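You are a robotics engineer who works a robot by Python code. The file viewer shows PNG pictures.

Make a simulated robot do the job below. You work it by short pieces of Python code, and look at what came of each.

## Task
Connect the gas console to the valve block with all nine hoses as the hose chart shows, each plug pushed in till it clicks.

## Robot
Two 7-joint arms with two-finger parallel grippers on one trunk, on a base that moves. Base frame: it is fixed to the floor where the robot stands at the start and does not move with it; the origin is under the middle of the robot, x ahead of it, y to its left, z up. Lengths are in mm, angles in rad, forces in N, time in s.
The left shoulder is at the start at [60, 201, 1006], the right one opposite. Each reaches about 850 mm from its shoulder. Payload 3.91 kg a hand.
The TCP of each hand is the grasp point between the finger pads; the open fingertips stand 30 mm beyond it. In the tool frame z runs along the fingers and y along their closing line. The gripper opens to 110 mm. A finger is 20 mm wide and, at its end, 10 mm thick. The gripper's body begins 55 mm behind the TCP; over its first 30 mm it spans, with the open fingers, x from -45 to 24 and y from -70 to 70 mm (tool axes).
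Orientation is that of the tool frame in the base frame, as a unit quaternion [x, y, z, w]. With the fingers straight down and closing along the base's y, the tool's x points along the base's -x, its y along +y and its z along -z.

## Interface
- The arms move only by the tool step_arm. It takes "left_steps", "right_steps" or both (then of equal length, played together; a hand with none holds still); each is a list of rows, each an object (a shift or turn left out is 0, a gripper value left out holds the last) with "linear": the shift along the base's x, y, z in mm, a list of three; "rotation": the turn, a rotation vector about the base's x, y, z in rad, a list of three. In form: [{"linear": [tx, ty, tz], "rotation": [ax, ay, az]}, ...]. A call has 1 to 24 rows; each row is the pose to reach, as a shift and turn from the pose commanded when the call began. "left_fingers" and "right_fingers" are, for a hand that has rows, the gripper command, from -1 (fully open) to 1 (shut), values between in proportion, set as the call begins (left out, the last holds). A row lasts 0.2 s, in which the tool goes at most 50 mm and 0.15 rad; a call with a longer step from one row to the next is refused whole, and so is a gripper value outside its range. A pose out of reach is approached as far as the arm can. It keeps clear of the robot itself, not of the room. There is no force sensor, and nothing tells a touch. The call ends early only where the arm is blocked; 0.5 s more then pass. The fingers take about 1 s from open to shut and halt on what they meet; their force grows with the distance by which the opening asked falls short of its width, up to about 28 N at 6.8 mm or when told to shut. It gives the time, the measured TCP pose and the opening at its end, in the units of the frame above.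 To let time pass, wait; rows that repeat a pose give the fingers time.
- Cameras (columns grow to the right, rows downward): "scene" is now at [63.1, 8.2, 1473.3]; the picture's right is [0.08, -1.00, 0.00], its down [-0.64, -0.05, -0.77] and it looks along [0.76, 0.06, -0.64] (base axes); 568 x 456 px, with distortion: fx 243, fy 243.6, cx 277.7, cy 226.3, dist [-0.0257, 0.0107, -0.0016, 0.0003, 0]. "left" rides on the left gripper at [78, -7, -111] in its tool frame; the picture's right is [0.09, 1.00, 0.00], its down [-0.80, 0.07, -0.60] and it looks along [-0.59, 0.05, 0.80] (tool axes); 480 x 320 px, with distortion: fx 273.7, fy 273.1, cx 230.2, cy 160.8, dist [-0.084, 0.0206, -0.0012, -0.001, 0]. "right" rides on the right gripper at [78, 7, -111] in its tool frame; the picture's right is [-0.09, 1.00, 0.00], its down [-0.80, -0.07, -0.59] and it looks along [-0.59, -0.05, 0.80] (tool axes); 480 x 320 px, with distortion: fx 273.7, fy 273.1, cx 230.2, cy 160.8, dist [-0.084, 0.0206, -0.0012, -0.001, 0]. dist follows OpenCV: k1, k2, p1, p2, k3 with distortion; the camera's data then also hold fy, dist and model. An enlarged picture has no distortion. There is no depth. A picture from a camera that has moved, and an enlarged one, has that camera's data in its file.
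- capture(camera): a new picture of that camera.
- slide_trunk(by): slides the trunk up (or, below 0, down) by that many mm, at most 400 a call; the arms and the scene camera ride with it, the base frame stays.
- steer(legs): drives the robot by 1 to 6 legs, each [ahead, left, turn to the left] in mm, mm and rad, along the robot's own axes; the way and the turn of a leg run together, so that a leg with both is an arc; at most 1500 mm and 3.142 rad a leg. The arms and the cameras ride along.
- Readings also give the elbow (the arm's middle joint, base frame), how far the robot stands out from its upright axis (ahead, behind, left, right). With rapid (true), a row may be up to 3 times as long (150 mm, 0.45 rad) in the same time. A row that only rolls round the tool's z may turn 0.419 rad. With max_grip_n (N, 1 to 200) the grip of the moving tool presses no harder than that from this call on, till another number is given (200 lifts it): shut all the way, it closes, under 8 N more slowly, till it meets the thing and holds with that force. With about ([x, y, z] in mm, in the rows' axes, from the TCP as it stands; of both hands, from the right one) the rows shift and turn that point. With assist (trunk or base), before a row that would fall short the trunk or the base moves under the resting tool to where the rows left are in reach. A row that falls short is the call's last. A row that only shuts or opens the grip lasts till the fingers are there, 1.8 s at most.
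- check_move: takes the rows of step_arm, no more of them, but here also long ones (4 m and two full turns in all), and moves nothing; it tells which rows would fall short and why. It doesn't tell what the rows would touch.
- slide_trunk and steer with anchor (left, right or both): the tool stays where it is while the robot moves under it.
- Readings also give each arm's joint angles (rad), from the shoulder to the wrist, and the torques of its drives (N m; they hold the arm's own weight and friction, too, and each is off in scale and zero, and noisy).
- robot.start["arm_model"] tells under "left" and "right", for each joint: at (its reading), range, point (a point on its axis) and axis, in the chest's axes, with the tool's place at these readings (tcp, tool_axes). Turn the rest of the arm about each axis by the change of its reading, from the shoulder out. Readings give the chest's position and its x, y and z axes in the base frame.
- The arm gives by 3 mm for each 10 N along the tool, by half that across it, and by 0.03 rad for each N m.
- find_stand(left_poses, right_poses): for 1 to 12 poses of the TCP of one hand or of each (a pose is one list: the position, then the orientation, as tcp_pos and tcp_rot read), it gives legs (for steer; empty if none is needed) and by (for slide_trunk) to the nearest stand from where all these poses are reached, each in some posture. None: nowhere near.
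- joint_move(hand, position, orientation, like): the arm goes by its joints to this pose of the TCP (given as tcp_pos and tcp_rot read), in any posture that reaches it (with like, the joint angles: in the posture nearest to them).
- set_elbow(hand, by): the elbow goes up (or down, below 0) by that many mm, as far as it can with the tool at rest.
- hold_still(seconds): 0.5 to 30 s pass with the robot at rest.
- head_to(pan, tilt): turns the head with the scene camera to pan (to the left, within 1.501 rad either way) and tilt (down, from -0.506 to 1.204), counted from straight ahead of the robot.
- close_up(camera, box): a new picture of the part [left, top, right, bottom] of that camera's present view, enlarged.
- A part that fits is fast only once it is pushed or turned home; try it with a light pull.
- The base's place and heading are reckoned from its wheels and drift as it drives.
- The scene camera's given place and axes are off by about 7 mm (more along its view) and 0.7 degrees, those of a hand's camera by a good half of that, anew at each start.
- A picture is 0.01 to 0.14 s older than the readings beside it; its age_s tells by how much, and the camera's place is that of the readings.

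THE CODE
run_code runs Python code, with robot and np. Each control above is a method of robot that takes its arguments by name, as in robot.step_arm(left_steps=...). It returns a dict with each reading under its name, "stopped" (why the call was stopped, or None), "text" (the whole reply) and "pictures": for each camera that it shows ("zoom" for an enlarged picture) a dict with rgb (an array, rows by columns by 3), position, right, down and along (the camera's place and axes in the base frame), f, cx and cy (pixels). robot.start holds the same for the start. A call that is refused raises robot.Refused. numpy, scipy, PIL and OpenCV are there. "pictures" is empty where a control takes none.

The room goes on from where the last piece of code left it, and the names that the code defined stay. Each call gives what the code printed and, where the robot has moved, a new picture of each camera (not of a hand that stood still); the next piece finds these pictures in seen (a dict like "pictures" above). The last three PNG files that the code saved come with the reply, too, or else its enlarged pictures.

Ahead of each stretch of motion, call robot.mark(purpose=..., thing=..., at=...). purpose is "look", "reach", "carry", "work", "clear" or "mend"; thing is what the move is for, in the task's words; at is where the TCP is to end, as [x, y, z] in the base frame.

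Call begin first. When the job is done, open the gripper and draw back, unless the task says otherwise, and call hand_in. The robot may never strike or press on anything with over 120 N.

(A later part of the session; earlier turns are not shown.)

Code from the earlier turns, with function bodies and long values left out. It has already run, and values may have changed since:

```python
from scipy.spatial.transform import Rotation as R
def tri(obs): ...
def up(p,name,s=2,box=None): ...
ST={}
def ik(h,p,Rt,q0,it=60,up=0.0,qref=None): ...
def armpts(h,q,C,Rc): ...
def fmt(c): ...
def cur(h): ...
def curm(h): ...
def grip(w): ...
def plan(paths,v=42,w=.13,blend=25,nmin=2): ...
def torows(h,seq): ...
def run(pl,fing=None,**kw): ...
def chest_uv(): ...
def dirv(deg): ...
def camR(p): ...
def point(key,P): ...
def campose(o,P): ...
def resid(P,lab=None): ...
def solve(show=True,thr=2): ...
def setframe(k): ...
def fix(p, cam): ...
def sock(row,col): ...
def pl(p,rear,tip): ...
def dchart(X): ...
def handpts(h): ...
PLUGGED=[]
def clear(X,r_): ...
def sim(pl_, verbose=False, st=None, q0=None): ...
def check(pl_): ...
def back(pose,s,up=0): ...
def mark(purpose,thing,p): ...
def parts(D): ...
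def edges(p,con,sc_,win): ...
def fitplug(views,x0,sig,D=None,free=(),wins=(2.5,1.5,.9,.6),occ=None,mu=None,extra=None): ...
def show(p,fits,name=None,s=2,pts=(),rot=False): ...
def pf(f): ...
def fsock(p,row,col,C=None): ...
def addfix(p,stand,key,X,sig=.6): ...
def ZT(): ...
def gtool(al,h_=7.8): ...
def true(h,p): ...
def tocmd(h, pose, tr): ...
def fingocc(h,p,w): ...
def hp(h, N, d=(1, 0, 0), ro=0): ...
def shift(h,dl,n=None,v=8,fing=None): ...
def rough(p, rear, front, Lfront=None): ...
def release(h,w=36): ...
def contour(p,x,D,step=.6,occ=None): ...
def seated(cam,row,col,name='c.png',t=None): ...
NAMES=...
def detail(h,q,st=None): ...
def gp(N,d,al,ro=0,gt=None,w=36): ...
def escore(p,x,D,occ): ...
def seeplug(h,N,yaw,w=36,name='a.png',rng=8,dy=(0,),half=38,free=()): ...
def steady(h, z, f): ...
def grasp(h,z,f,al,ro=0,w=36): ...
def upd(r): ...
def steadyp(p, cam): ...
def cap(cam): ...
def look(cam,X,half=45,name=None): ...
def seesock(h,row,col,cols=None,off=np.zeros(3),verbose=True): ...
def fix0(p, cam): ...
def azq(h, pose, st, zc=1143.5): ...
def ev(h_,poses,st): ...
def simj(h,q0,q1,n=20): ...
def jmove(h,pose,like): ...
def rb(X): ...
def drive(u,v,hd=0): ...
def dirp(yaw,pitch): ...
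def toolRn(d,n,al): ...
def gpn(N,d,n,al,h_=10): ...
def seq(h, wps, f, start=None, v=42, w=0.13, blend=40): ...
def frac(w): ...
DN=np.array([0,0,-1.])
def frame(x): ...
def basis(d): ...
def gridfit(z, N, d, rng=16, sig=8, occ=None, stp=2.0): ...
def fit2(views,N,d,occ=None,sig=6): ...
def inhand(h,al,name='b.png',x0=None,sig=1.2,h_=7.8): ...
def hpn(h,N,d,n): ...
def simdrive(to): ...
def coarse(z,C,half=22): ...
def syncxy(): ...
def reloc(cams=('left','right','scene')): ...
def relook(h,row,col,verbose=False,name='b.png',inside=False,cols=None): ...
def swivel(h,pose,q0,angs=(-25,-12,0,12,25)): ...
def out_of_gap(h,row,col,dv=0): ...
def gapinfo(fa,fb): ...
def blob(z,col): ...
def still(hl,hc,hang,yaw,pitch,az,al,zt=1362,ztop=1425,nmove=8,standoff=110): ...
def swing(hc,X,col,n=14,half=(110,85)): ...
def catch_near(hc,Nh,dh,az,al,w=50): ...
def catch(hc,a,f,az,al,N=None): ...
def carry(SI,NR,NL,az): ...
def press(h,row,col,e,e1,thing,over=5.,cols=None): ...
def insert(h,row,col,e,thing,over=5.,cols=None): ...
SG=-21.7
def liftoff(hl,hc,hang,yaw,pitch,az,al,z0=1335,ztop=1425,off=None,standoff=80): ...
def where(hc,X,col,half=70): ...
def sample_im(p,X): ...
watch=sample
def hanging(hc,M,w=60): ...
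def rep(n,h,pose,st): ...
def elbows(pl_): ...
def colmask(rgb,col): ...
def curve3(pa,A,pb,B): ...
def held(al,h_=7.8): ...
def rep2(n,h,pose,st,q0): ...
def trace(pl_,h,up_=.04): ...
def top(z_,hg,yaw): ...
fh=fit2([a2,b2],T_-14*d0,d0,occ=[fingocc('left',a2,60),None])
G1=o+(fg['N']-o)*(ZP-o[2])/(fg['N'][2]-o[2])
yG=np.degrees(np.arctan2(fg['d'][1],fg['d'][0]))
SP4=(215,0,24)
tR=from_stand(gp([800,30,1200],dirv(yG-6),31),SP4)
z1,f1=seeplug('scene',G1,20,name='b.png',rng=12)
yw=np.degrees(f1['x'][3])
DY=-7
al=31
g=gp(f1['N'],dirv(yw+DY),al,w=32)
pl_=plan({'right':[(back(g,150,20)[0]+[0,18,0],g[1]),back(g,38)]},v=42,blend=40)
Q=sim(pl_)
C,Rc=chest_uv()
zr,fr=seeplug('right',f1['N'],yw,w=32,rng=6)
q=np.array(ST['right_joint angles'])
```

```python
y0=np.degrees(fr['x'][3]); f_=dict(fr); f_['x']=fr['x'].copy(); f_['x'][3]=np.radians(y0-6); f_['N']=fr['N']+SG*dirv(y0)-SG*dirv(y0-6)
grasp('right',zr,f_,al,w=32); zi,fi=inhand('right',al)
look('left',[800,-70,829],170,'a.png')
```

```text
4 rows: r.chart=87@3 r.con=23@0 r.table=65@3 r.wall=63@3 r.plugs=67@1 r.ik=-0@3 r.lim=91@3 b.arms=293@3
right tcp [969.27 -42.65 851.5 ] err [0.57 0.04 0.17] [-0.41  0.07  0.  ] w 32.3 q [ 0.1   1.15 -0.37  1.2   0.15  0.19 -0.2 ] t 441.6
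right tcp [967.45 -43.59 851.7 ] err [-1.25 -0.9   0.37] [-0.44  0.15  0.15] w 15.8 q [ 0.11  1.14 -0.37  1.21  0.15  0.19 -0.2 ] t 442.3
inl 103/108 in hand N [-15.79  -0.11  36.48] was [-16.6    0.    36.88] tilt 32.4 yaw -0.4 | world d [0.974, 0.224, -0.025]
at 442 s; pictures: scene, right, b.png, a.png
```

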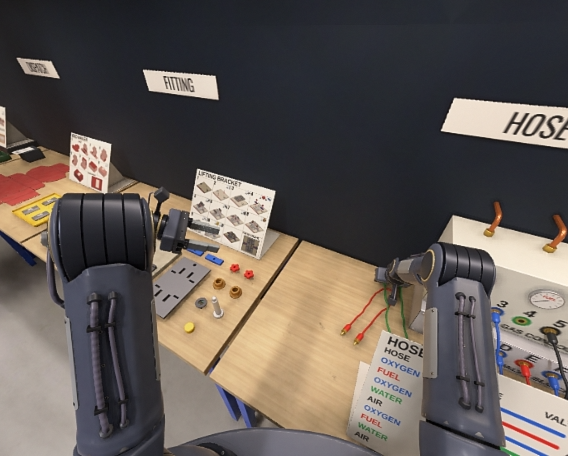

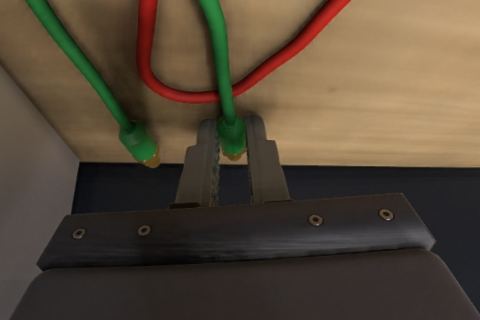

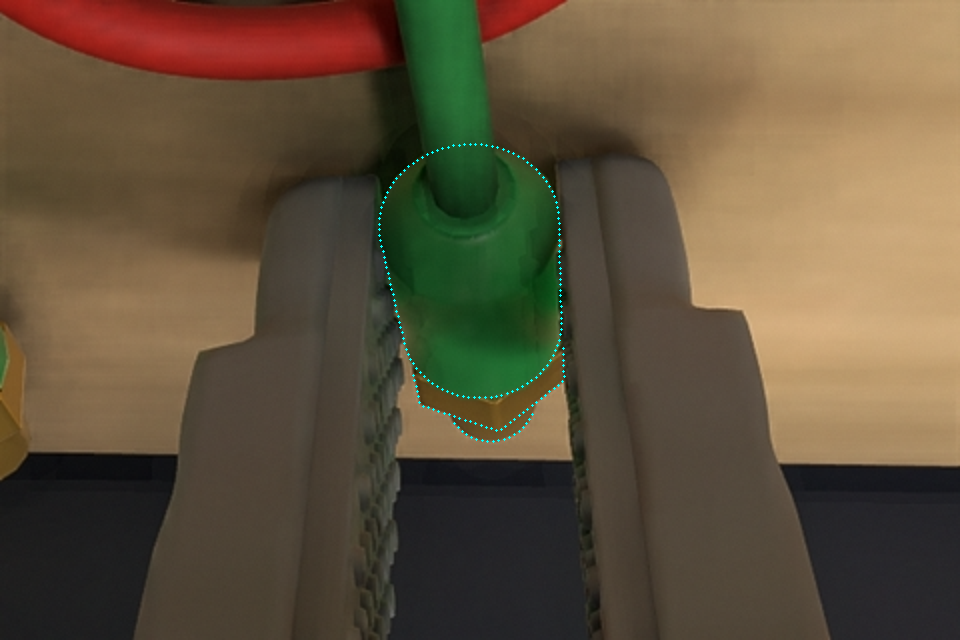

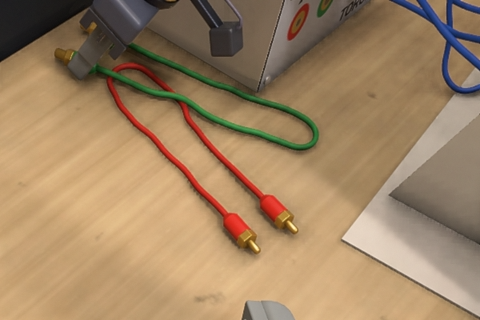

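```python
N0=fi['N']; YW=42; PT_=42; hang=np.array([700,265.])
wR=[hp('right',N0+[-30,4,60],dirp(12,4)),hp('right',[905,10,1050],dirp(14,18)),hp('right',[870,70,1230],dirp(22,30)),hp('right',[820,190,1315],dirp(34,38)),top(1335,hang,YW)]
gc=gpn([725,200,840],DN,dirv(-52),26)
pl_=plan({'right':wR,'left':[back(gc,240,70)]},v=38,w=.14,blend=60); Q=sim(pl_); trace(pl_,'right',0); check(pl_)
```

```text
20 rows: l.chart=398@19 l.con=635@19 l.table=213@19 l.wall=436@19 l.plugs=655@19 l.ik=-0@3 l.lim=28@0 r.chart=90@7 r.con=26@0 r.table=78@0 r.wall=74@0 r.plugs=69@0 r.ik=-0@3 r.lim=77@8 b.arms=186@19
1 [ 0.02  1.   -0.4   1.42  0.16  0.05 -0.18] 0.0
3 [-0.13  0.83 -0.47  1.64  0.18 -0.07 -0.16] 0.0
5 [-0.33  0.69 -0.59  1.8   0.21 -0.14 -0.16] 0.0
7 [-0.57  0.58 -0.74  1.87  0.26 -0.14 -0.19] 0.0
9 [-0.81  0.49 -0.92  1.87  0.3  -0.07 -0.24] 0.0
11 [-1.06  0.46 -1.1   1.83  0.31 -0.   -0.25] 0.0
13 [-1.2   0.47 -1.13  1.77  0.32  0.03 -0.24] 0.0
15 [-1.27  0.51 -1.1   1.71  0.34  0.03 -0.22] 0.0
17 [-1.34  0.6  -1.07  1.65  0.38  0.02 -0.18] 0.0
19 [-1.37  0.66 -1.06  1.61  0.4   0.02 -0.16] 0.0
every row is in reach
at 442 s; pictures: scene
```

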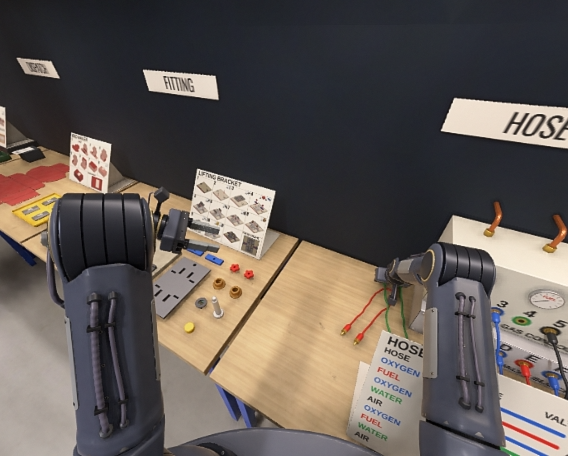

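```python
YW=38; PT_=30
wR=[hp('right',N0+[-30,4,60],dirp(12,-3)),hp('right',[905,15,1050],dirp(12,0)),hp('right',[870,75,1230],dirp(18,10)),hp('right',[820,190,1305],dirp(30,22)),top(1325,hang,YW)]
pl_=plan({'right':wR,'left':[back(gc,240,70)]},v=38,w=.14,blend=60); Q=sim(pl_); trace(pl_,'right',0)
if check(pl_):
    mark('carry','green water hose',wR[-1][0]); run(pl_)
    a=look('left',[740,150,840],200,'a.png'); b=look('scene',[760,120,840],220,'b.png')
```

```text
20 rows: l.chart=398@19 l.con=635@19 l.table=213@19 l.wall=436@19 l.plugs=655@19 l.ik=-0@3 l.lim=28@0 r.chart=99@0 r.con=27@0 r.table=82@0 r.wall=70@0 r.plugs=71@0 r.ik=-0@2 r.lim=95@19 b.arms=179@19
1 [-0.    1.02 -0.44  1.34  0.16  0.22 -0.15] 0.0
3 [-0.18  0.87 -0.55  1.48  0.15  0.27 -0.08] 0.0
5 [-0.38  0.75 -0.68  1.57  0.13  0.34 -0.  ] 0.0
7 [-0.58  0.65 -0.81  1.6   0.07  0.43  0.07] 0.0
9 [-0.76  0.56 -0.91  1.58  0.01  0.51  0.13] 0.0
11 [-0.93  0.5  -0.98  1.53 -0.06  0.58  0.18] 0.0
13 [-1.07  0.49 -0.99  1.5  -0.1   0.56  0.22] 0.0
15 [-1.17  0.52 -0.98  1.48 -0.12  0.5   0.25] 0.0
17 [-1.27  0.59 -0.98  1.47 -0.12  0.42  0.32] 0.0
19 [-1.31  0.65 -0.97  1.45 -0.11  0.38  0.36] 0.0
every row is in reach
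right tcp [ 715.76  282.58 1327.1 ] err [-1.79  3.72 -0.81] [-0.31 -0.03 -0.15] w 15.7 q [-1.33  0.66 -0.99  1.45 -0.1   0.38  0.36] t 446.8
left tcp [ 579.75  386.63 1046.3 ] err [ 0.69 -0.17 -0.25] [ 0.13 -0.06  0.11] w 59.5 q [-0.24  0.88 -0.98  1.7   1.39  1.61  0.59] t 446.8
at 447 s; pictures: scene, right, left, a.png, b.png
```

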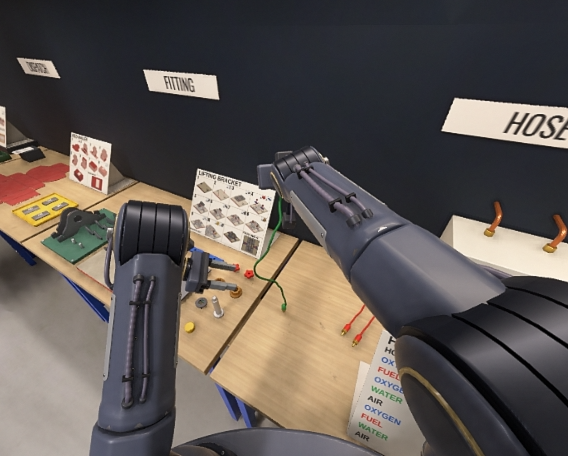

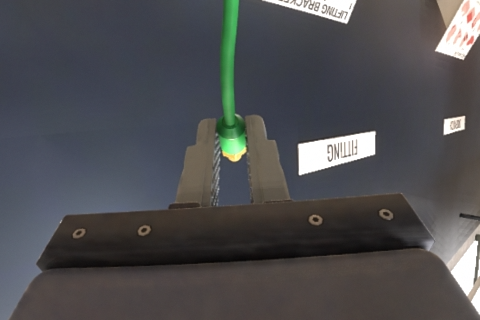

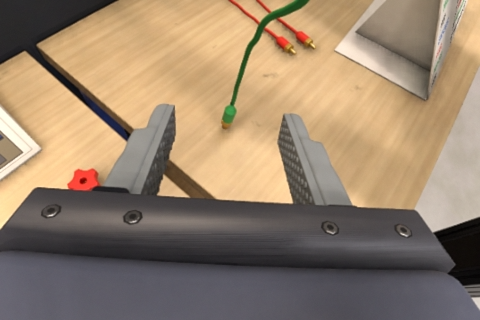

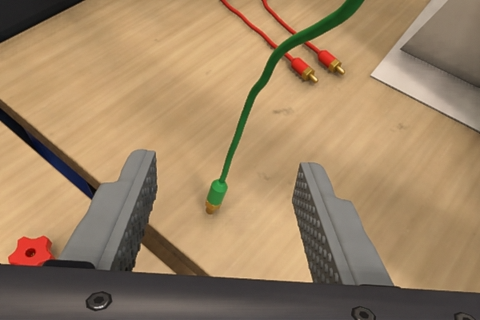

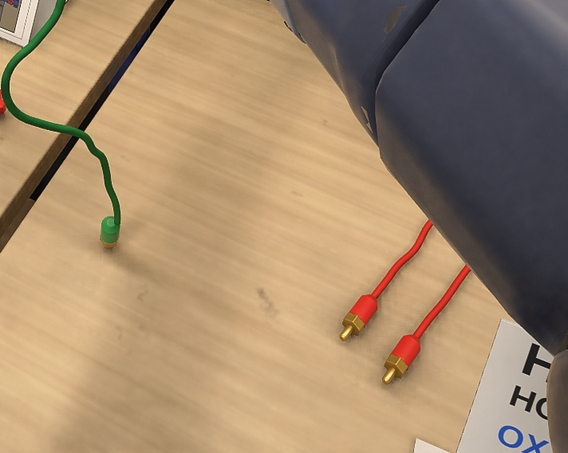

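```python
M,e_=tri([(a,217,191),(b,110,229)]); T_,e2=tri([(a,210,212),(b,109,247)]); print(M,e_,T_,e2)
d0=(T_-M)/np.linalg.norm(T_-M); a2,b2=look('left',M+10*d0,42),look('scene',M+10*d0,42)
fh=fit2([a2,b2],M+20*d0,d0,occ=[fingocc('left',a2,60),None]); fh['ims'][0].save('a.png'); fh['ims'][1].save('b.png')
print('lean',np.degrees(np.arccos(-fh['d'][2])),'azimuth',np.degrees(np.arctan2(fh['d'][1],fh['d'][0])), 'tip',fh['N']+14*fh['d'])
def catchinfo(fh,AZ,al):
    gc=gpn(fh['N'],fh['d'],dirv(AZ),al,h_=10)
    pl_=plan({'left':[back(gc,110,25),back(gc,42,4),gc]},v=35,blend=30); Q=sim(pl_); print(Q['left'])
    X,r_=armpts('left',Q['left'],*chest_uv()); zc_=X[:,2]-r_-820; o={}
    for n,v in zip(NAMES,zc_): o[n]=min(o.get(n,1e9),v)
    print({k:round(v) for k,v in sorted(o.items(),key=lambda kv:kv[1])[:7]})
    print('bolt',(np.linalg.norm(X-np.c_[np.full((len(X),2),[564,447]),np.clip(X[:,2],820,900)],axis=1)-r_-10).min(), gc[0], 'tilt',np.degrees(np.arcsin(gc[1][2,2]))); return gc
for AZ in(-52,-40): gc=catchinfo(fh,AZ,26)
```

```text
[681.86 263.56 827.25] [6.40553653792649, 6.405536537926566] [686.99 268.49 783.07] [7.867210070324311, 7.867210070324614]
Traceback (most recent call last):
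  File "code182", line 3, in <module>
    fh=fit2([a2,b2],M+20*d0,d0,occ=[fingocc('left',a2,60),None]); fh['ims'][0].save('a.png'); fh['ims'][1].save('b.png')
  File "code66", line 5, in fit2
    fs=[fitplug(views,np.r_[np.array(N)+a*np.array(d),0,0,ro],[sig,sig,sig,.2,.2,.5],wins=(4,2.5,1.5,.9,.6),occ=occ) for a in(-6,-3,0,3,6) for ro in(0,.5)]
        ~~~~~~~^^^^^^^^^^^^^^^^^^^^^^^^^^^^^^^^^^^^^^^^^^^^^^^^^^^^^^^^^^^^^^^^^^^^^^^^^^^^^^^^^^^^^^^^^^^^^^^^^^^^^
  File "code24", line 55, in fitplug
    s=least_squares(f,np.r_[x,[D[k] for k in free]],x_scale=np.r_[1,1,1,.03,.03,.1,np.ones(len(free))]); x=s.x[:6]; D.update(zip(free,s.x[6:]))
  File "code24", line 51, in f
    r=np.concatenate([((proj(p,V[a]*(1-t)+V[b]*t)-e)*n).sum(1)/sc_/max(.25,1./sc_) for p,a,b,t,n,e,sc_ in E])
                               ~^^^
IndexError: arrays used as indices must be of integer (or boolean) type
at 449 s; pictures: 1556_zoom.png, 1557_zoom.png
```

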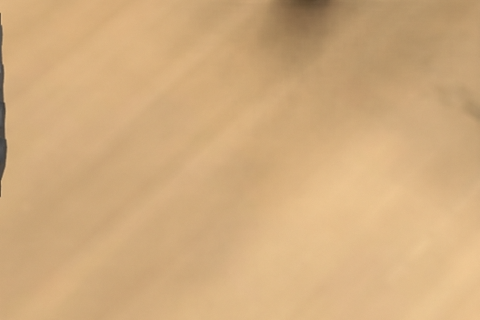

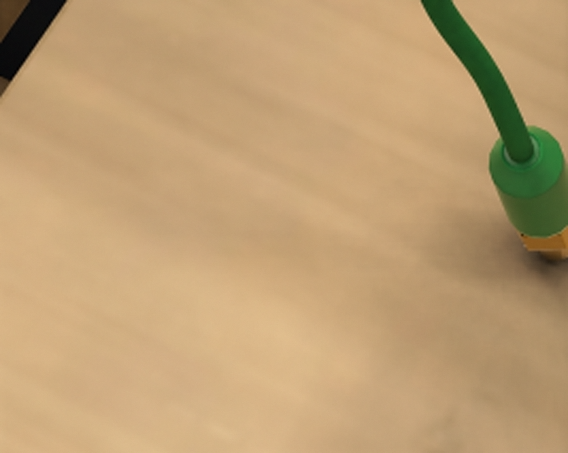

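```python
upd(robot.hold_still(seconds=2))
a=look('left',[700,230,845],110,'a.png'); b=look('scene',[700,230,845],110,'b.png')
M,e_=tri([(a,*blob(a,'green')),(b,*blob(b,'green'))]); print(M,e_,blob(a,'green'),blob(b,'green'))
```

```text
[699.78 213.72 861.78] [0.1013839442476608, 0.10138394424752918] (np.float64(257.75), np.float64(135.33333333333334)) (np.float64(319.5882352941176), np.float64(225.41176470588235))
at 451 s; pictures: scene, a.png, b.png
```

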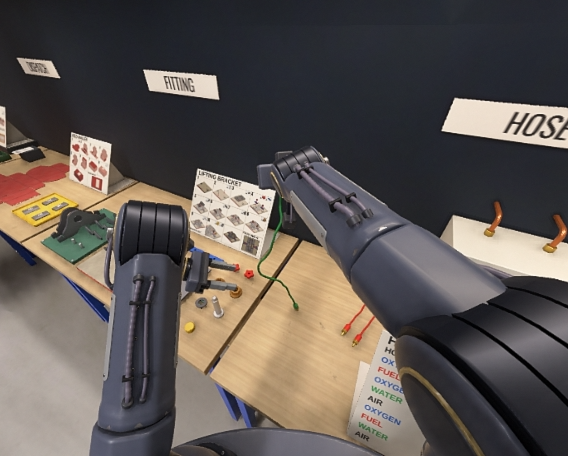

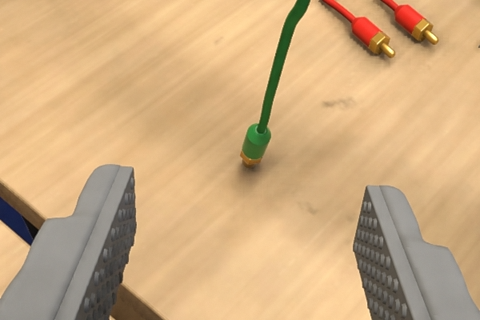

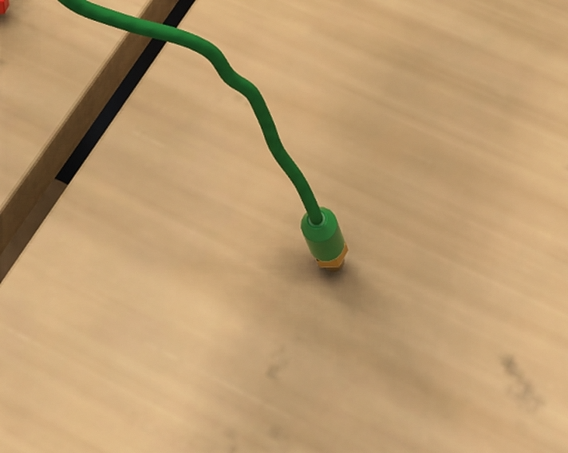

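```python
def catchinfo(fh,AZ,al):
    gc=gpn(fh['N'],fh['d'],dirv(AZ),al,h_=10)
    pl_=plan({'left':[back(gc,110,25),back(gc,42,4),gc]},v=35,blend=30); Q=sim(pl_); print(Q['left'])
    X,r_=armpts('left',Q['left'],*chest_uv()); zc_=X[:,2]-r_-820; o={}
    for n,v in zip(NAMES,zc_): o[n]=min(o.get(n,1e9),v)
    print({k:round(v) for k,v in sorted(o.items(),key=lambda kv:kv[1])[:7]})
    print('bolt',(np.linalg.norm(X-np.c_[np.full((len(X),2),[564,447]),np.clip(X[:,2],820,900)],axis=1)-r_-10).min(), gc[0], 'tilt',np.degrees(np.arcsin(gc[1][2,2]))); return gc
a2,fh=hanging('left',M); upd(robot.hold_still(seconds=.6)); M2,_,_=where('left',M,'green'); a2,fh=hanging('left',M2); print(M2-M)
print('lean',np.degrees(np.arccos(-fh['d'][2])),'azimuth',np.degrees(np.arctan2(fh['d'][1],fh['d'][0])), 'tip',fh['N']+14*fh['d'])
for AZ in(-52,-40): gc=catchinfo(fh,AZ,26)
```

```text
[705.62 210.48 835.45] [ 0.23 -0.12 -0.97] 328 358
[705.62 210.48 835.45] [ 0.23 -0.12 -0.97] 328 360
[-0.32  0.06  0.77]
lean 15.062174915254975 azimuth -27.502843741585366 tip [708.84 208.8  821.93]
10 rows: l.chart=257@9 l.con=436@9 l.table=8@9 l.wall=339@9 l.plugs=480@9 l.ik=-0@1 l.lim=42@0 b.arms=125@9
[-0.08  1.4  -0.4   1.48  1.78  1.33  0.18]
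{'nose': 8, 'body': 22, 'link2': 24, 'flange': 25, 'link1': 26, 'wrist': 32, 'fore0': 72}
bolt -0.416155837952644 [686.06 230.93 860.7 ] tilt -12.244270468145151
10 rows: l.chart=238@9 l.con=420@9 l.table=7@9 l.wall=357@9 l.plugs=464@9 l.ik=-0@2 l.lim=43@0 b.arms=121@9
[-0.09  1.39 -0.36  1.63  2.02  1.31  0.08]
{'nose': 7, 'link2': 21, 'flange': 23, 'link1': 24, 'body': 24, 'wrist': 28, 'fore0': 69}
bolt 36.895020977838385 [682.78 227.76 860.31] tilt -11.283473826141687
at 451 s; pictures: scene, a.png, b.png
```

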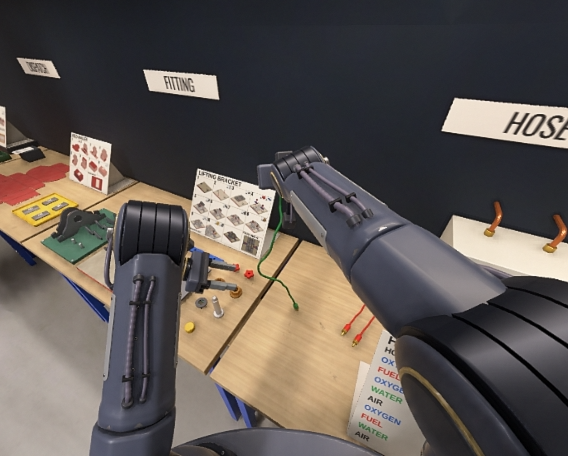

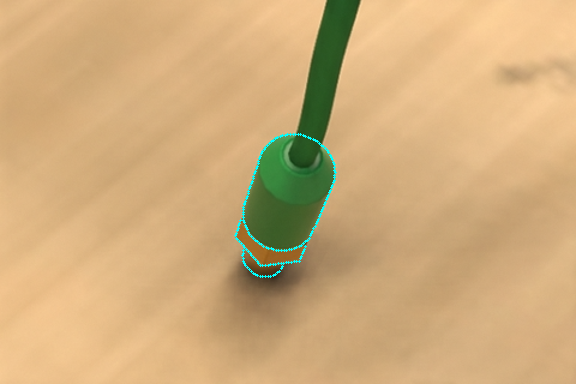

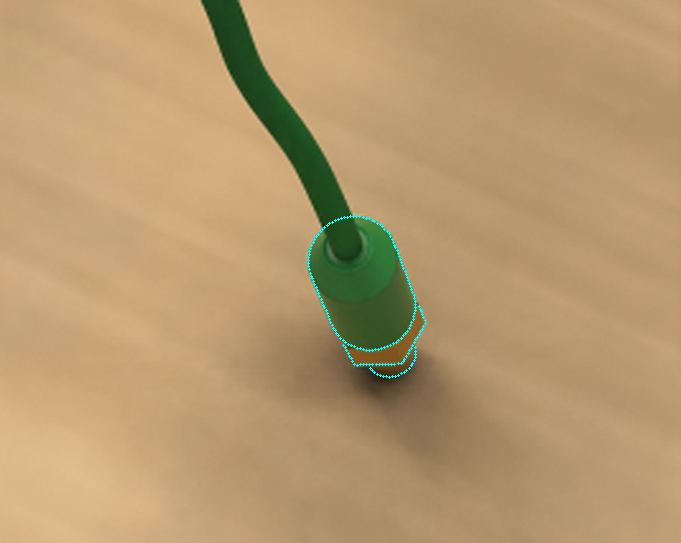

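```python
AZ=-42; p,Rm=cur('right'); fz=frac([.15,.3,.45,.6,.8,1,1.1,1.1,1,.8,.5,.25])
Nh=fh['N']+[-3,8,90]; gc=gpn(Nh,fh['d'],dirv(AZ),26,h_=10)
pl_={'right':[(p+[0,0,90*t],Rm) for t in fz],'left':seq('left',[back(gc,85)],frac([.4,.8,1,1,1,1,1,1,1,.8,.5,.25]))}
sim(pl_)
if check(pl_):
    mark('reach','loose plug of the green water hose',gc[0]); run(pl_)
    M=swing('left',Nh+[0,0,22],'green',n=14,half=(70,60))
```

```text
left largest step 0.32
12 rows: l.chart=304@11 l.con=515@11 l.table=114@11 l.wall=420@11 l.plugs=545@11 l.ik=-0@6 l.lim=42@0 r.chart=190@0 r.con=416@0 r.table=265@0 r.wall=315@0 r.plugs=442@0 r.ik=-0@1 r.lim=94@0 b.arms=134@0
every row is in reach
right tcp [ 716.74  278.51 1418.8 ] err [-0.81 -0.35  0.89] [-0.33 -0.13 -0.31] w 15.7 q [-1.27  0.62 -0.94  1.15 -0.09  0.67  0.29] t 454.7
left tcp [619.45 290.35 968.  ] err [ 1.84 -0.9   0.84] [ 0.15  0.21 -0.03] w 59.5 q [-0.2   1.1  -0.68  1.89  1.86  1.54  0.2 ] t 454.7
middle of the sleeve [689.59 230.58 922.32] [1.7 1.7]
left amplitudes [21.4  1.9] azimuth 126.0
scene amplitudes [14.   1.3] azimuth 129.0
at 458 s; pictures: scene, right, left, a.png
```

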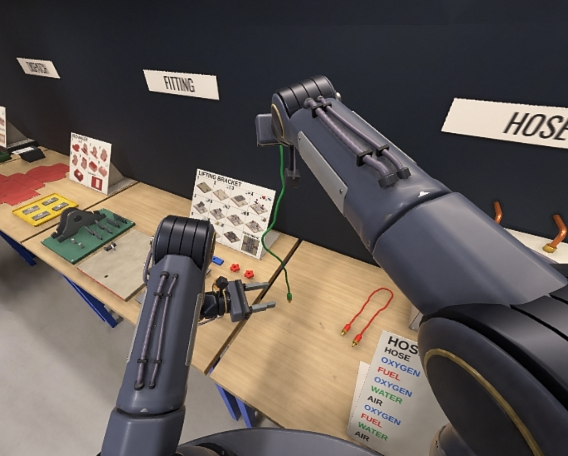

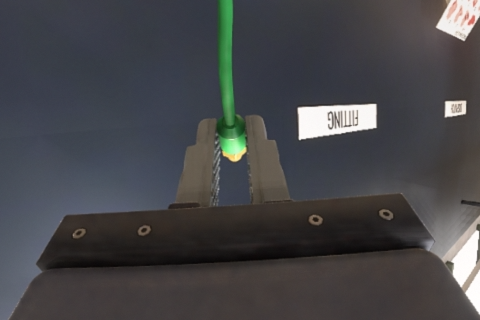

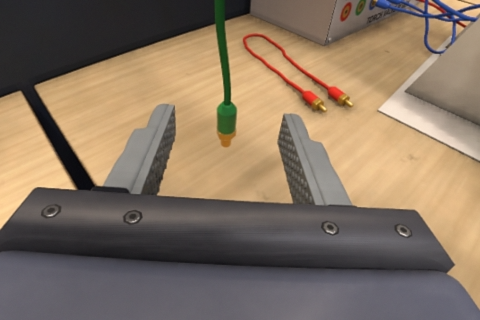

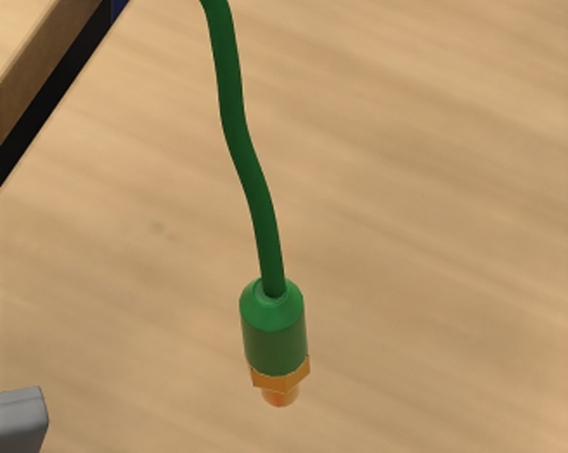

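```python
upd(robot.hold_still(seconds=16))
L=watch('left',M,'green',n=3)
```

```text
474.3 [686.39 231.86 925.61] 0.7
474.8 [686.37 231.88 925.58] 0.8
475.3 [686.47 231.89 925.55] 0.7
at 475 s; pictures: scene, a.png
```

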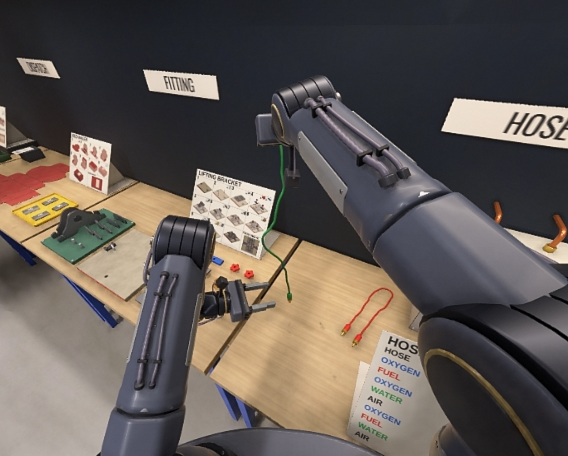

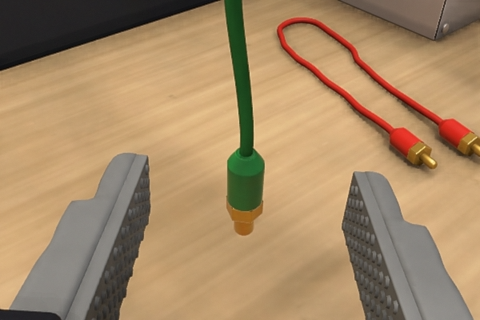

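```python
a2,fh=hanging('left',L[-1])
gc=catchinfo(fh,AZ,26); p,Rm=cur('left'); print('in tool axes',Rm.T@(gc[0]-p), np.degrees(R.from_matrix(gc[1]@Rm.T).as_rotvec()))
```

```text
[687.75 230.24 896.27] [ 0.07 -0.04 -1.  ] 286 321
6 rows: l.chart=255@5 l.con=440@5 l.table=86@5 l.wall=361@5 l.plugs=473@5 l.ik=-0@2 l.lim=51@0 b.arms=112@5
[-0.27  1.15 -0.55  1.79  1.92  1.22  0.31]
{'nose': 86, 'body': 103, 'flange': 110, 'link1': 115, 'link2': 116, 'wrist': 129, 'fore0': 169}
bolt 66.61430711169743 [669.76 245.72 925.84] tilt -21.516339673572027
in tool axes [-26.76   1.72  76.03] [4.66 9.37 0.43]
at 475 s; pictures: a.png, b.png
```

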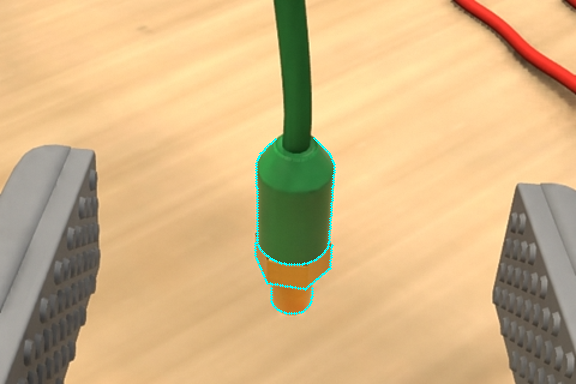

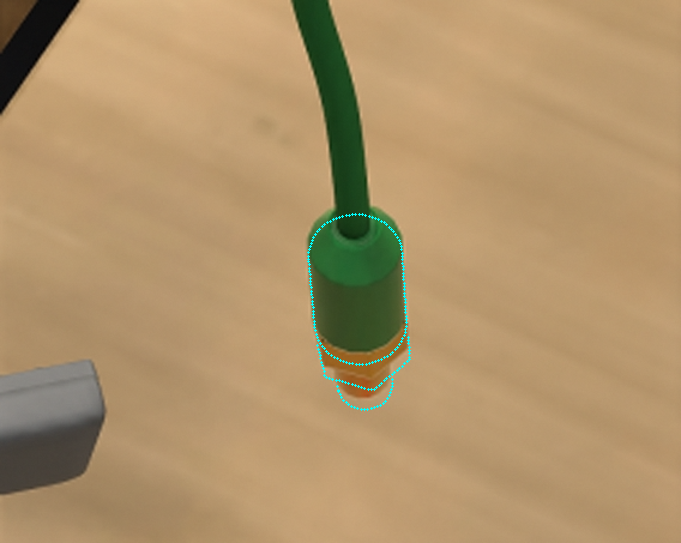

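```python
mark('reach','loose plug of the green water hose',gc[0])
a2,fh2=catch_near('left',fh['N'],fh['d'],AZ,26)
if fh2['inl']>.75*fh2['n'] and np.linalg.norm(fh2['N']-fh['N'])<6: zi,fi=catch('left',a2,fh2,AZ,26)
```

```text
3 rows: l.chart=278@2 l.con=475@2 l.table=100@2 l.wall=388@2 l.plugs=506@2 l.ik=-0@1 l.lim=52@0 b.arms=115@2
left tcp [644.72 268.04 941.3 ] err [ 1.4  -1.14  1.52] [-0.01 -0.17  0.22] w 49.6 q [-0.32  1.13 -0.69  1.86  1.91  1.35  0.32] t 476.3
[688.81 231.25 897.36] [ 0.07 -0.03 -1.  ] 377 400
left tcp [670.85 246.38 927.4 ] err [ 0.36 -0.72  1.56] [-0.03 -0.07  0.19] w 33.6 q [-0.34  1.18 -0.64  1.78  1.96  1.28  0.35] t 478.1
left tcp [672.37 246.47 928.  ] err [ 1.88 -0.63  2.16] [-0.12  0.03 -0.06] w 15.8 q [-0.35  1.18 -0.64  1.78  1.96  1.28  0.35] t 478.8
inl 117/122 in hand N [-19.36   0.05  35.11] was [-18.81   0.    32.93] tilt 25.9 yaw -0.1 | world d [0.065, -0.031, -0.997]
at 479 s; pictures: scene, left, a.png, b.png, c.png
```

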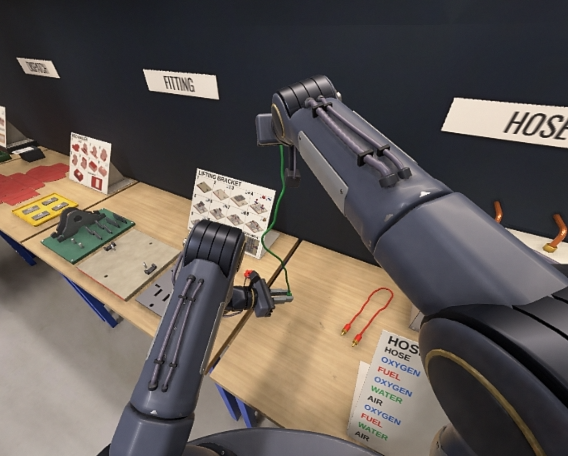

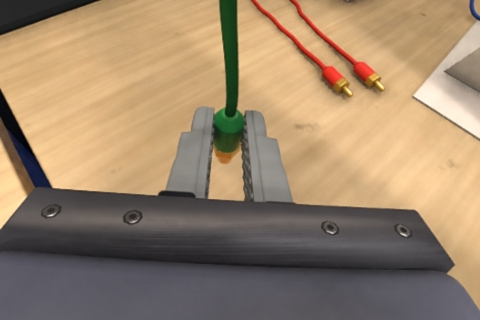

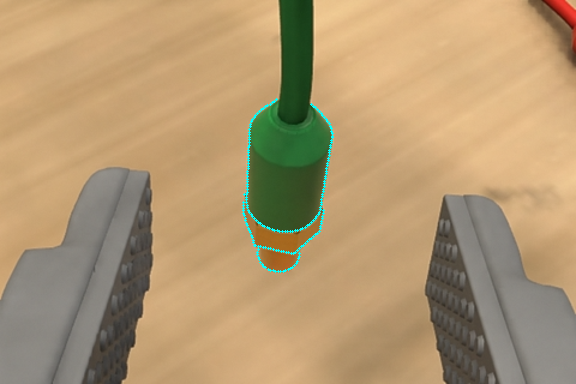

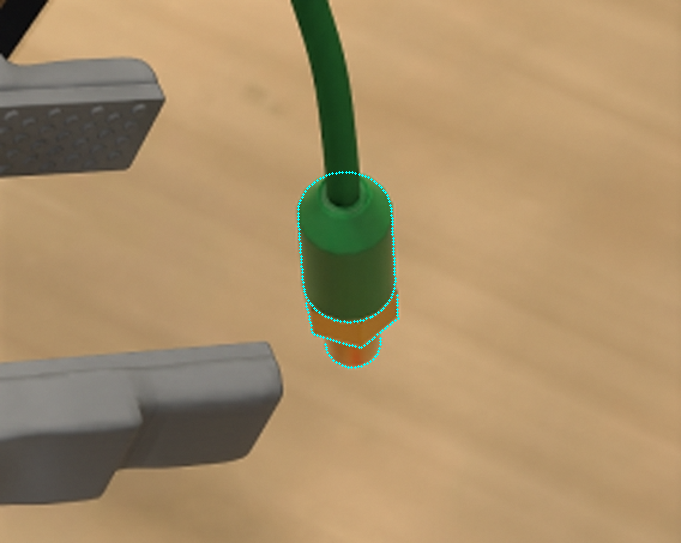

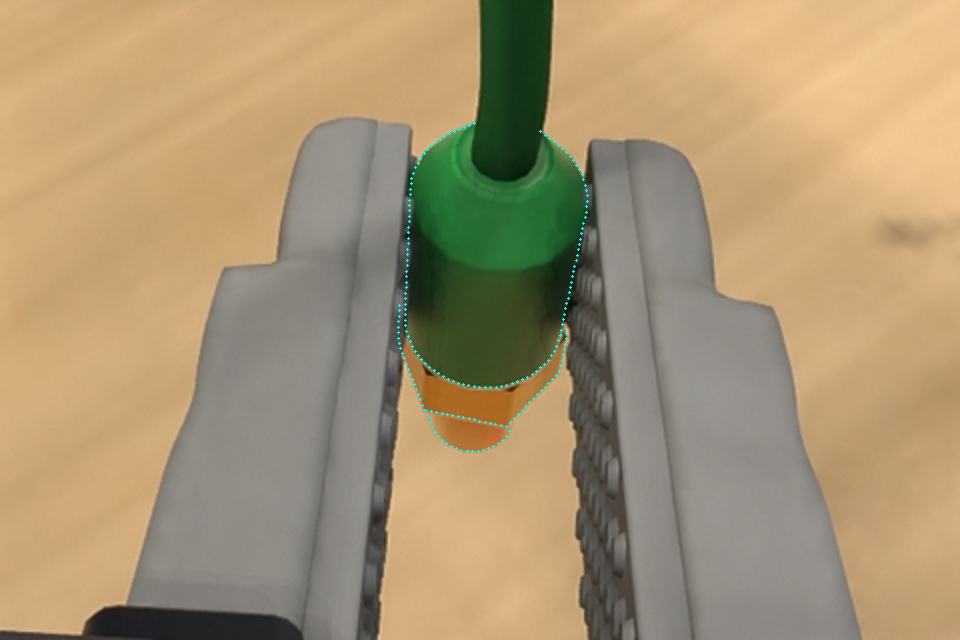

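```python
SI=(207,-315,0)
pl_=carry(SI,[780,-500,1260],[780,-140,1260],AZ); trace(pl_,'right',0); trace(pl_,'left',0)
if check(pl_):
    mark('carry','green water hose',pl_['right'][-1][0]); run(pl_); simdrive(SI)
    p=cap('scene'); up(p,'a.png',3,box=(180,150,420,320))
```

```text
22 rows: l.chart=258@0 l.con=444@0 l.table=94@0 l.wall=364@0 l.plugs=477@0 l.ik=-0@1 l.lim=60@6 r.chart=190@12 r.con=231@21 r.table=264@12 r.wall=244@21 r.plugs=356@21 r.ik=-0@7 r.lim=84@12 b.arms=102@0
{'left': array([-1.13,  0.64, -1.39,  1.32,  0.37,  1.16, -0.19]), 'right': array([-1.09,  0.41, -1.08,  1.44, -0.02,  0.95,  0.05])}
[484, 464, 444, 427, 411, 398, 385, 374, 366, 361, 360, 361, 364, 367, 368, 365, 361, 358, 357, 357, 359, 360]
1 [-1.29  0.56 -0.95  1.24 -0.11  0.63  0.27] 0.0
3 [-1.31  0.49 -0.98  1.34 -0.14  0.59  0.24] 0.0
5 [-1.34  0.41 -1.02  1.43 -0.17  0.56  0.22] 0.0
7 [-1.37  0.33 -1.05  1.51 -0.21  0.54  0.2 ] 0.0
9 [-1.39  0.25 -1.1   1.58 -0.26  0.53  0.18] 0.0
11 [-1.42  0.17 -1.14  1.63 -0.31  0.53  0.16] 0.0
13 [-1.39  0.15 -1.16  1.64 -0.31  0.59  0.13] 0.0
15 [-1.3   0.21 -1.13  1.6  -0.22  0.68  0.09] 0.0
17 [-1.22  0.28 -1.1   1.54 -0.14  0.78  0.07] 0.0
19 [-1.13  0.35 -1.08  1.48 -0.07  0.88  0.06] 0.0
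21 [-1.08  0.4  -1.06  1.45 -0.04  0.95  0.06] 0.0
1 [-0.39  1.12 -0.68  1.86  2.02  1.28  0.14] 0.0
3 [-0.44  1.05 -0.75  1.96  2.11  1.29 -0.13] 0.0
5 [-0.49  0.99 -0.82  2.04  2.19  1.33 -0.39] 0.0
7 [-0.56  0.91 -0.95  2.03  2.07  1.32 -0.53] 0.0
9 [-0.63  0.83 -1.09  1.96  1.85  1.29 -0.57] 0.0
11 [-0.7   0.77 -1.22  1.86  1.65  1.29 -0.61] 0.0
13 [-0.77  0.73 -1.32  1.75  1.46  1.3  -0.67] 0.0
15 [-0.87  0.72 -1.44  1.64  1.28  1.3  -0.68] 0.0
17 [-1.02  0.78 -1.6   1.53  1.09  1.28 -0.56] 0.0
19 [-1.1   0.87 -1.73  1.41  0.93  1.31 -0.48] 0.0
21 [-1.13  0.93 -1.79  1.33  0.84  1.33 -0.46] 0.0
every row is in reach
left tcp [ 634.08  381.76 1284.  ] err [2.87 0.2  0.87] [-0.01 -0.15 -0.07] w 15.8 q [-1.12  0.95 -1.81  1.33  0.87  1.35 -0.47] t 484.3
right tcp [ 779.12   55.81 1282.  ] err [-1.21  1.73 -0.34] [-0.17  0.14  0.22] w 15.7 q [-1.1   0.41 -1.09  1.45 -0.02  0.95  0.04] t 484.3
l.chart=196 l.con=115 l.table=266 l.wall=246 l.plugs=230 r.chart=190 r.con=86 r.table=266 r.wall=197 r.plugs=219 legL=60 legR=189
at 484 s; pictures: scene, right, left, a.png
```

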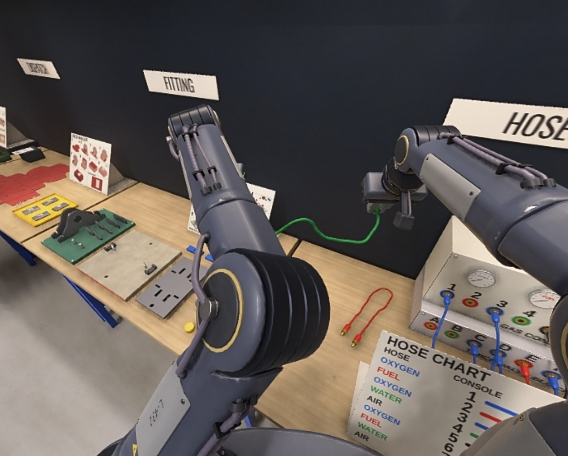

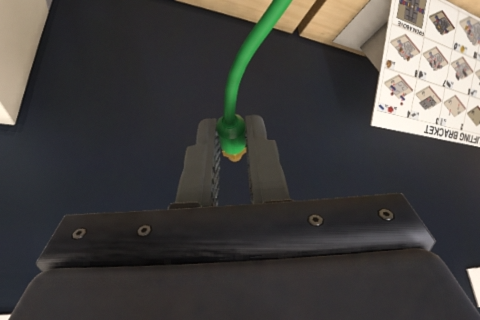

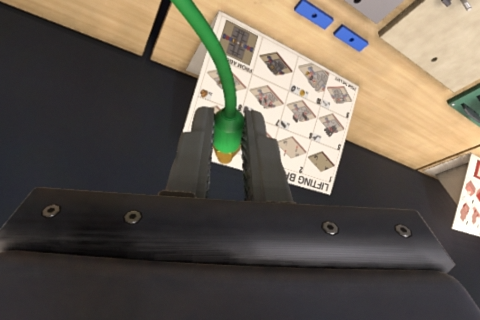

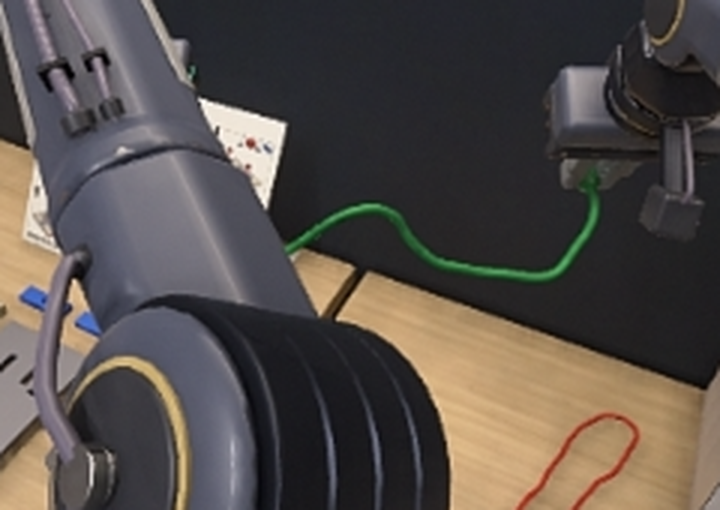

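```python
mark('carry','green water hose to the console',hp('right',[780,-500,1260])[0]); drive(*SI); syncxy(); reloc()
S=sock('b',2); pre=hp('left',S-[24,0,0]); C,Rc=chest_uv()
wL=[hp('left',[790,-225,1130],dirp(0,-5)),hp('left',[795,S[1],1020],dirp(0,-10)),hp('left',[797,S[1],925],dirp(0,-7)),pre]
pl_=plan({'left':wL,'right':[hp('right',[785,-520,1120])]},v=40,blend=30); Q=sim(pl_)
q=np.array(ST['left_joint angles']); print(detail('left',q))
for pp,Rm in pl_['left']: q,e_=ik('left',Rc.T@(pp-C),Rc.T@Rm,q,it=16,up=0)
print(q,detail('left',q))
zs=look('scene',[760,-280,930],190,'a.png')
```

```text
left carried cmd - measured [-5.23 -0.   -0.97] [-0.04 -0.12  0.1 ]
right carried cmd - measured [-2.33 -3.62  2.14] [ 0.54 -0.15 -0.15]
drive None [ 203.83 -326.55   -0.31] 486.8
[('s', 'c', 4)]
too few
12 rows: l.chart=19@11 l.con=60@7 l.table=122@11 l.wall=250@7 l.plugs=51@9 l.ik=-0@7 l.lim=70@0 r.chart=102@11 r.con=127@11 r.table=267@0 r.wall=285@11 r.plugs=211@11 r.ik=-0@3 r.lim=90@11 b.arms=104@6
cam=244 body=257 upper5=262 brkt=266 | elbow [ 385. -292. 1411.]
[-0.98  1.48 -1.16  1.68  1.57  0.59 -0.78] fore1=6 fore2=13 fore0=15 cam=19 | elbow [ 454. -377. 1266.]
at 487 s; pictures: scene, right, left, a.png
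```

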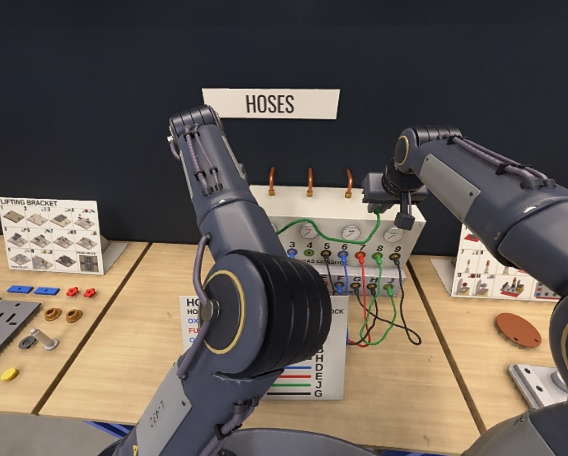

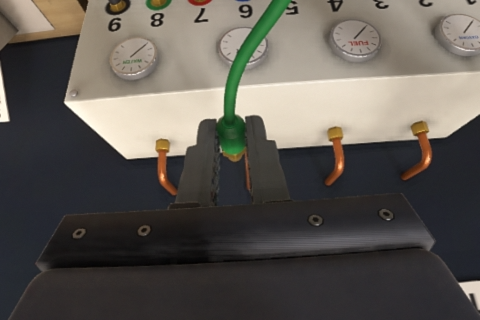

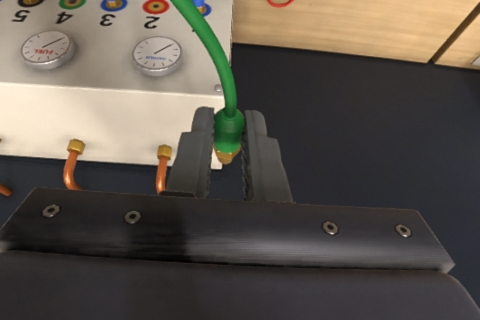

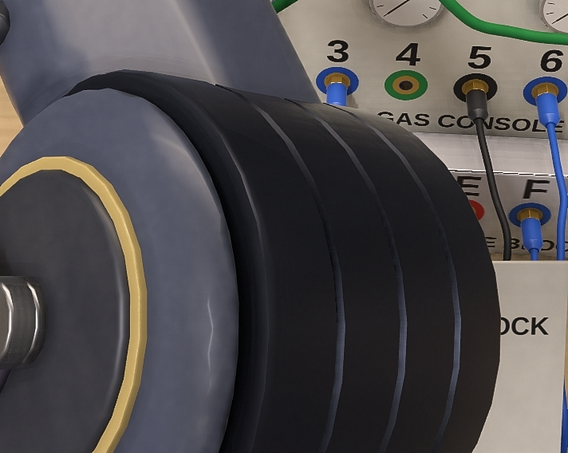

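```python
mark('carry','green water hose plug to B',hp('left',S)[0])
r=upd(robot.set_elbow(hand='left',by=75)); print(r['stopped'],ST['left_joint angles'],ST['clock']); pm,Rm=curm('left'); print(pm-cur('left')[0])
P0=list(PLUGGED); PLUGGED.clear()
try: reloc()
finally: PLUGGED.extend(P0)
C,Rc=chest_uv(); pl_=plan({'left':wL,'right':[hp('right',[785,-520,1120])]},v=40,blend=30)
q=np.array(ST['left_joint angles']); print(detail('left',q))
for pp,Rm in pl_['left']: q,e_=ik('left',Rc.T@(pp-C),Rc.T@Rm,q,it=16,up=0)
print(q,detail('left',q))
zs=look('scene',[760,-280,930],190,'a.png')
```

```text
None [-1.126, 0.613, -1.34, 1.328, 0.312, 1.147, -0.148] 487.9
[1.27 1.89 0.04]
[('s', 'c', 2), ('s', 'c', 4), ('s', 'b', 1), ('s', 'b', 2), ('s', 'b', 7), ('s', 'b', 8), ('s', 'b', 9)]
shift [-1.04 -3.82] turn -0.22 {'scene': [0.0, -0.0, -0.1]} cost 0.0
stand [ 204.4  -325.06   -0.09]
cam=244 body=257 upper5=262 brkt=266 | elbow [ 350. -191. 1461.]
[-0.74  1.16 -0.7   1.67  0.76  0.18 -0.3 ] cam=19 fore0=22 fore1=23 wrist=25 | elbow [ 495. -271. 1339.]
at 488 s; pictures: scene, a.png
```

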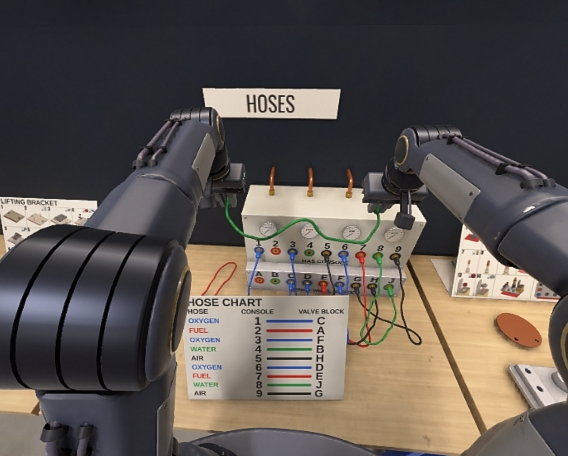

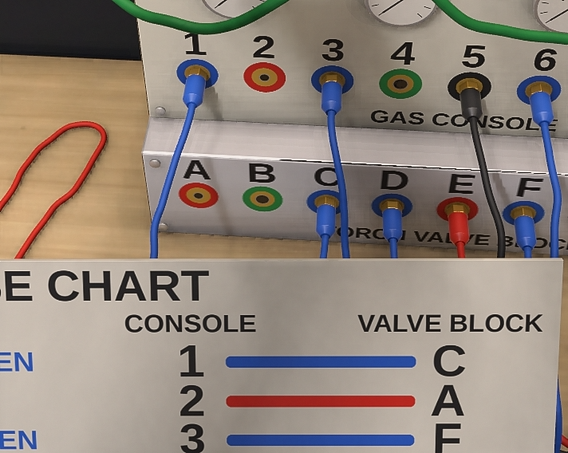

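```python
S=sock('b',2); pre=hp('left',S-[24,0,0])
pl_=plan({'left':[hp('left',[785,-225,1130],dirp(0,-5)),hp('left',[795,S[1],1030],dirp(0,-10))],'right':[hp('right',[780,-535,1130])]},v=42,blend=40); Q=sim(pl_)
if check(pl_):
    run(pl_); print(detail('left',np.array(ST['left_joint angles'])))
    zs=look('scene',[760,-380,960],230,'a.png')
```

```text
8 rows: l.chart=56@7 l.con=59@7 l.table=266@0 l.wall=249@7 l.plugs=124@7 l.ik=-0@7 l.lim=90@0 r.chart=118@7 r.con=137@7 r.table=266@0 r.wall=290@0 r.plugs=222@7 r.ik=-0@3 r.lim=90@7 b.arms=157@7
every row is in reach
left tcp [ 768.67 -254.34 1057.1 ] err [ 1.91  0.19 -1.37] [0.22 0.23 0.11] w 15.8 q [-0.94  0.99 -1.01  1.5   0.52  0.83 -0.08] t 489.9
right tcp [ 745.67 -535.64 1150.4 ] err [-1.45 -0.75 -1.94] [-0.51  0.22  0.17] w 15.7 q [-0.89  0.45 -0.97  1.77  0.05  0.53 -0.07] t 489.9
cam=57 brkt=88 flange=119 link1=125 | elbow [ 433. -274. 1396.]
at 490 s; pictures: scene, right, left, a.png
```

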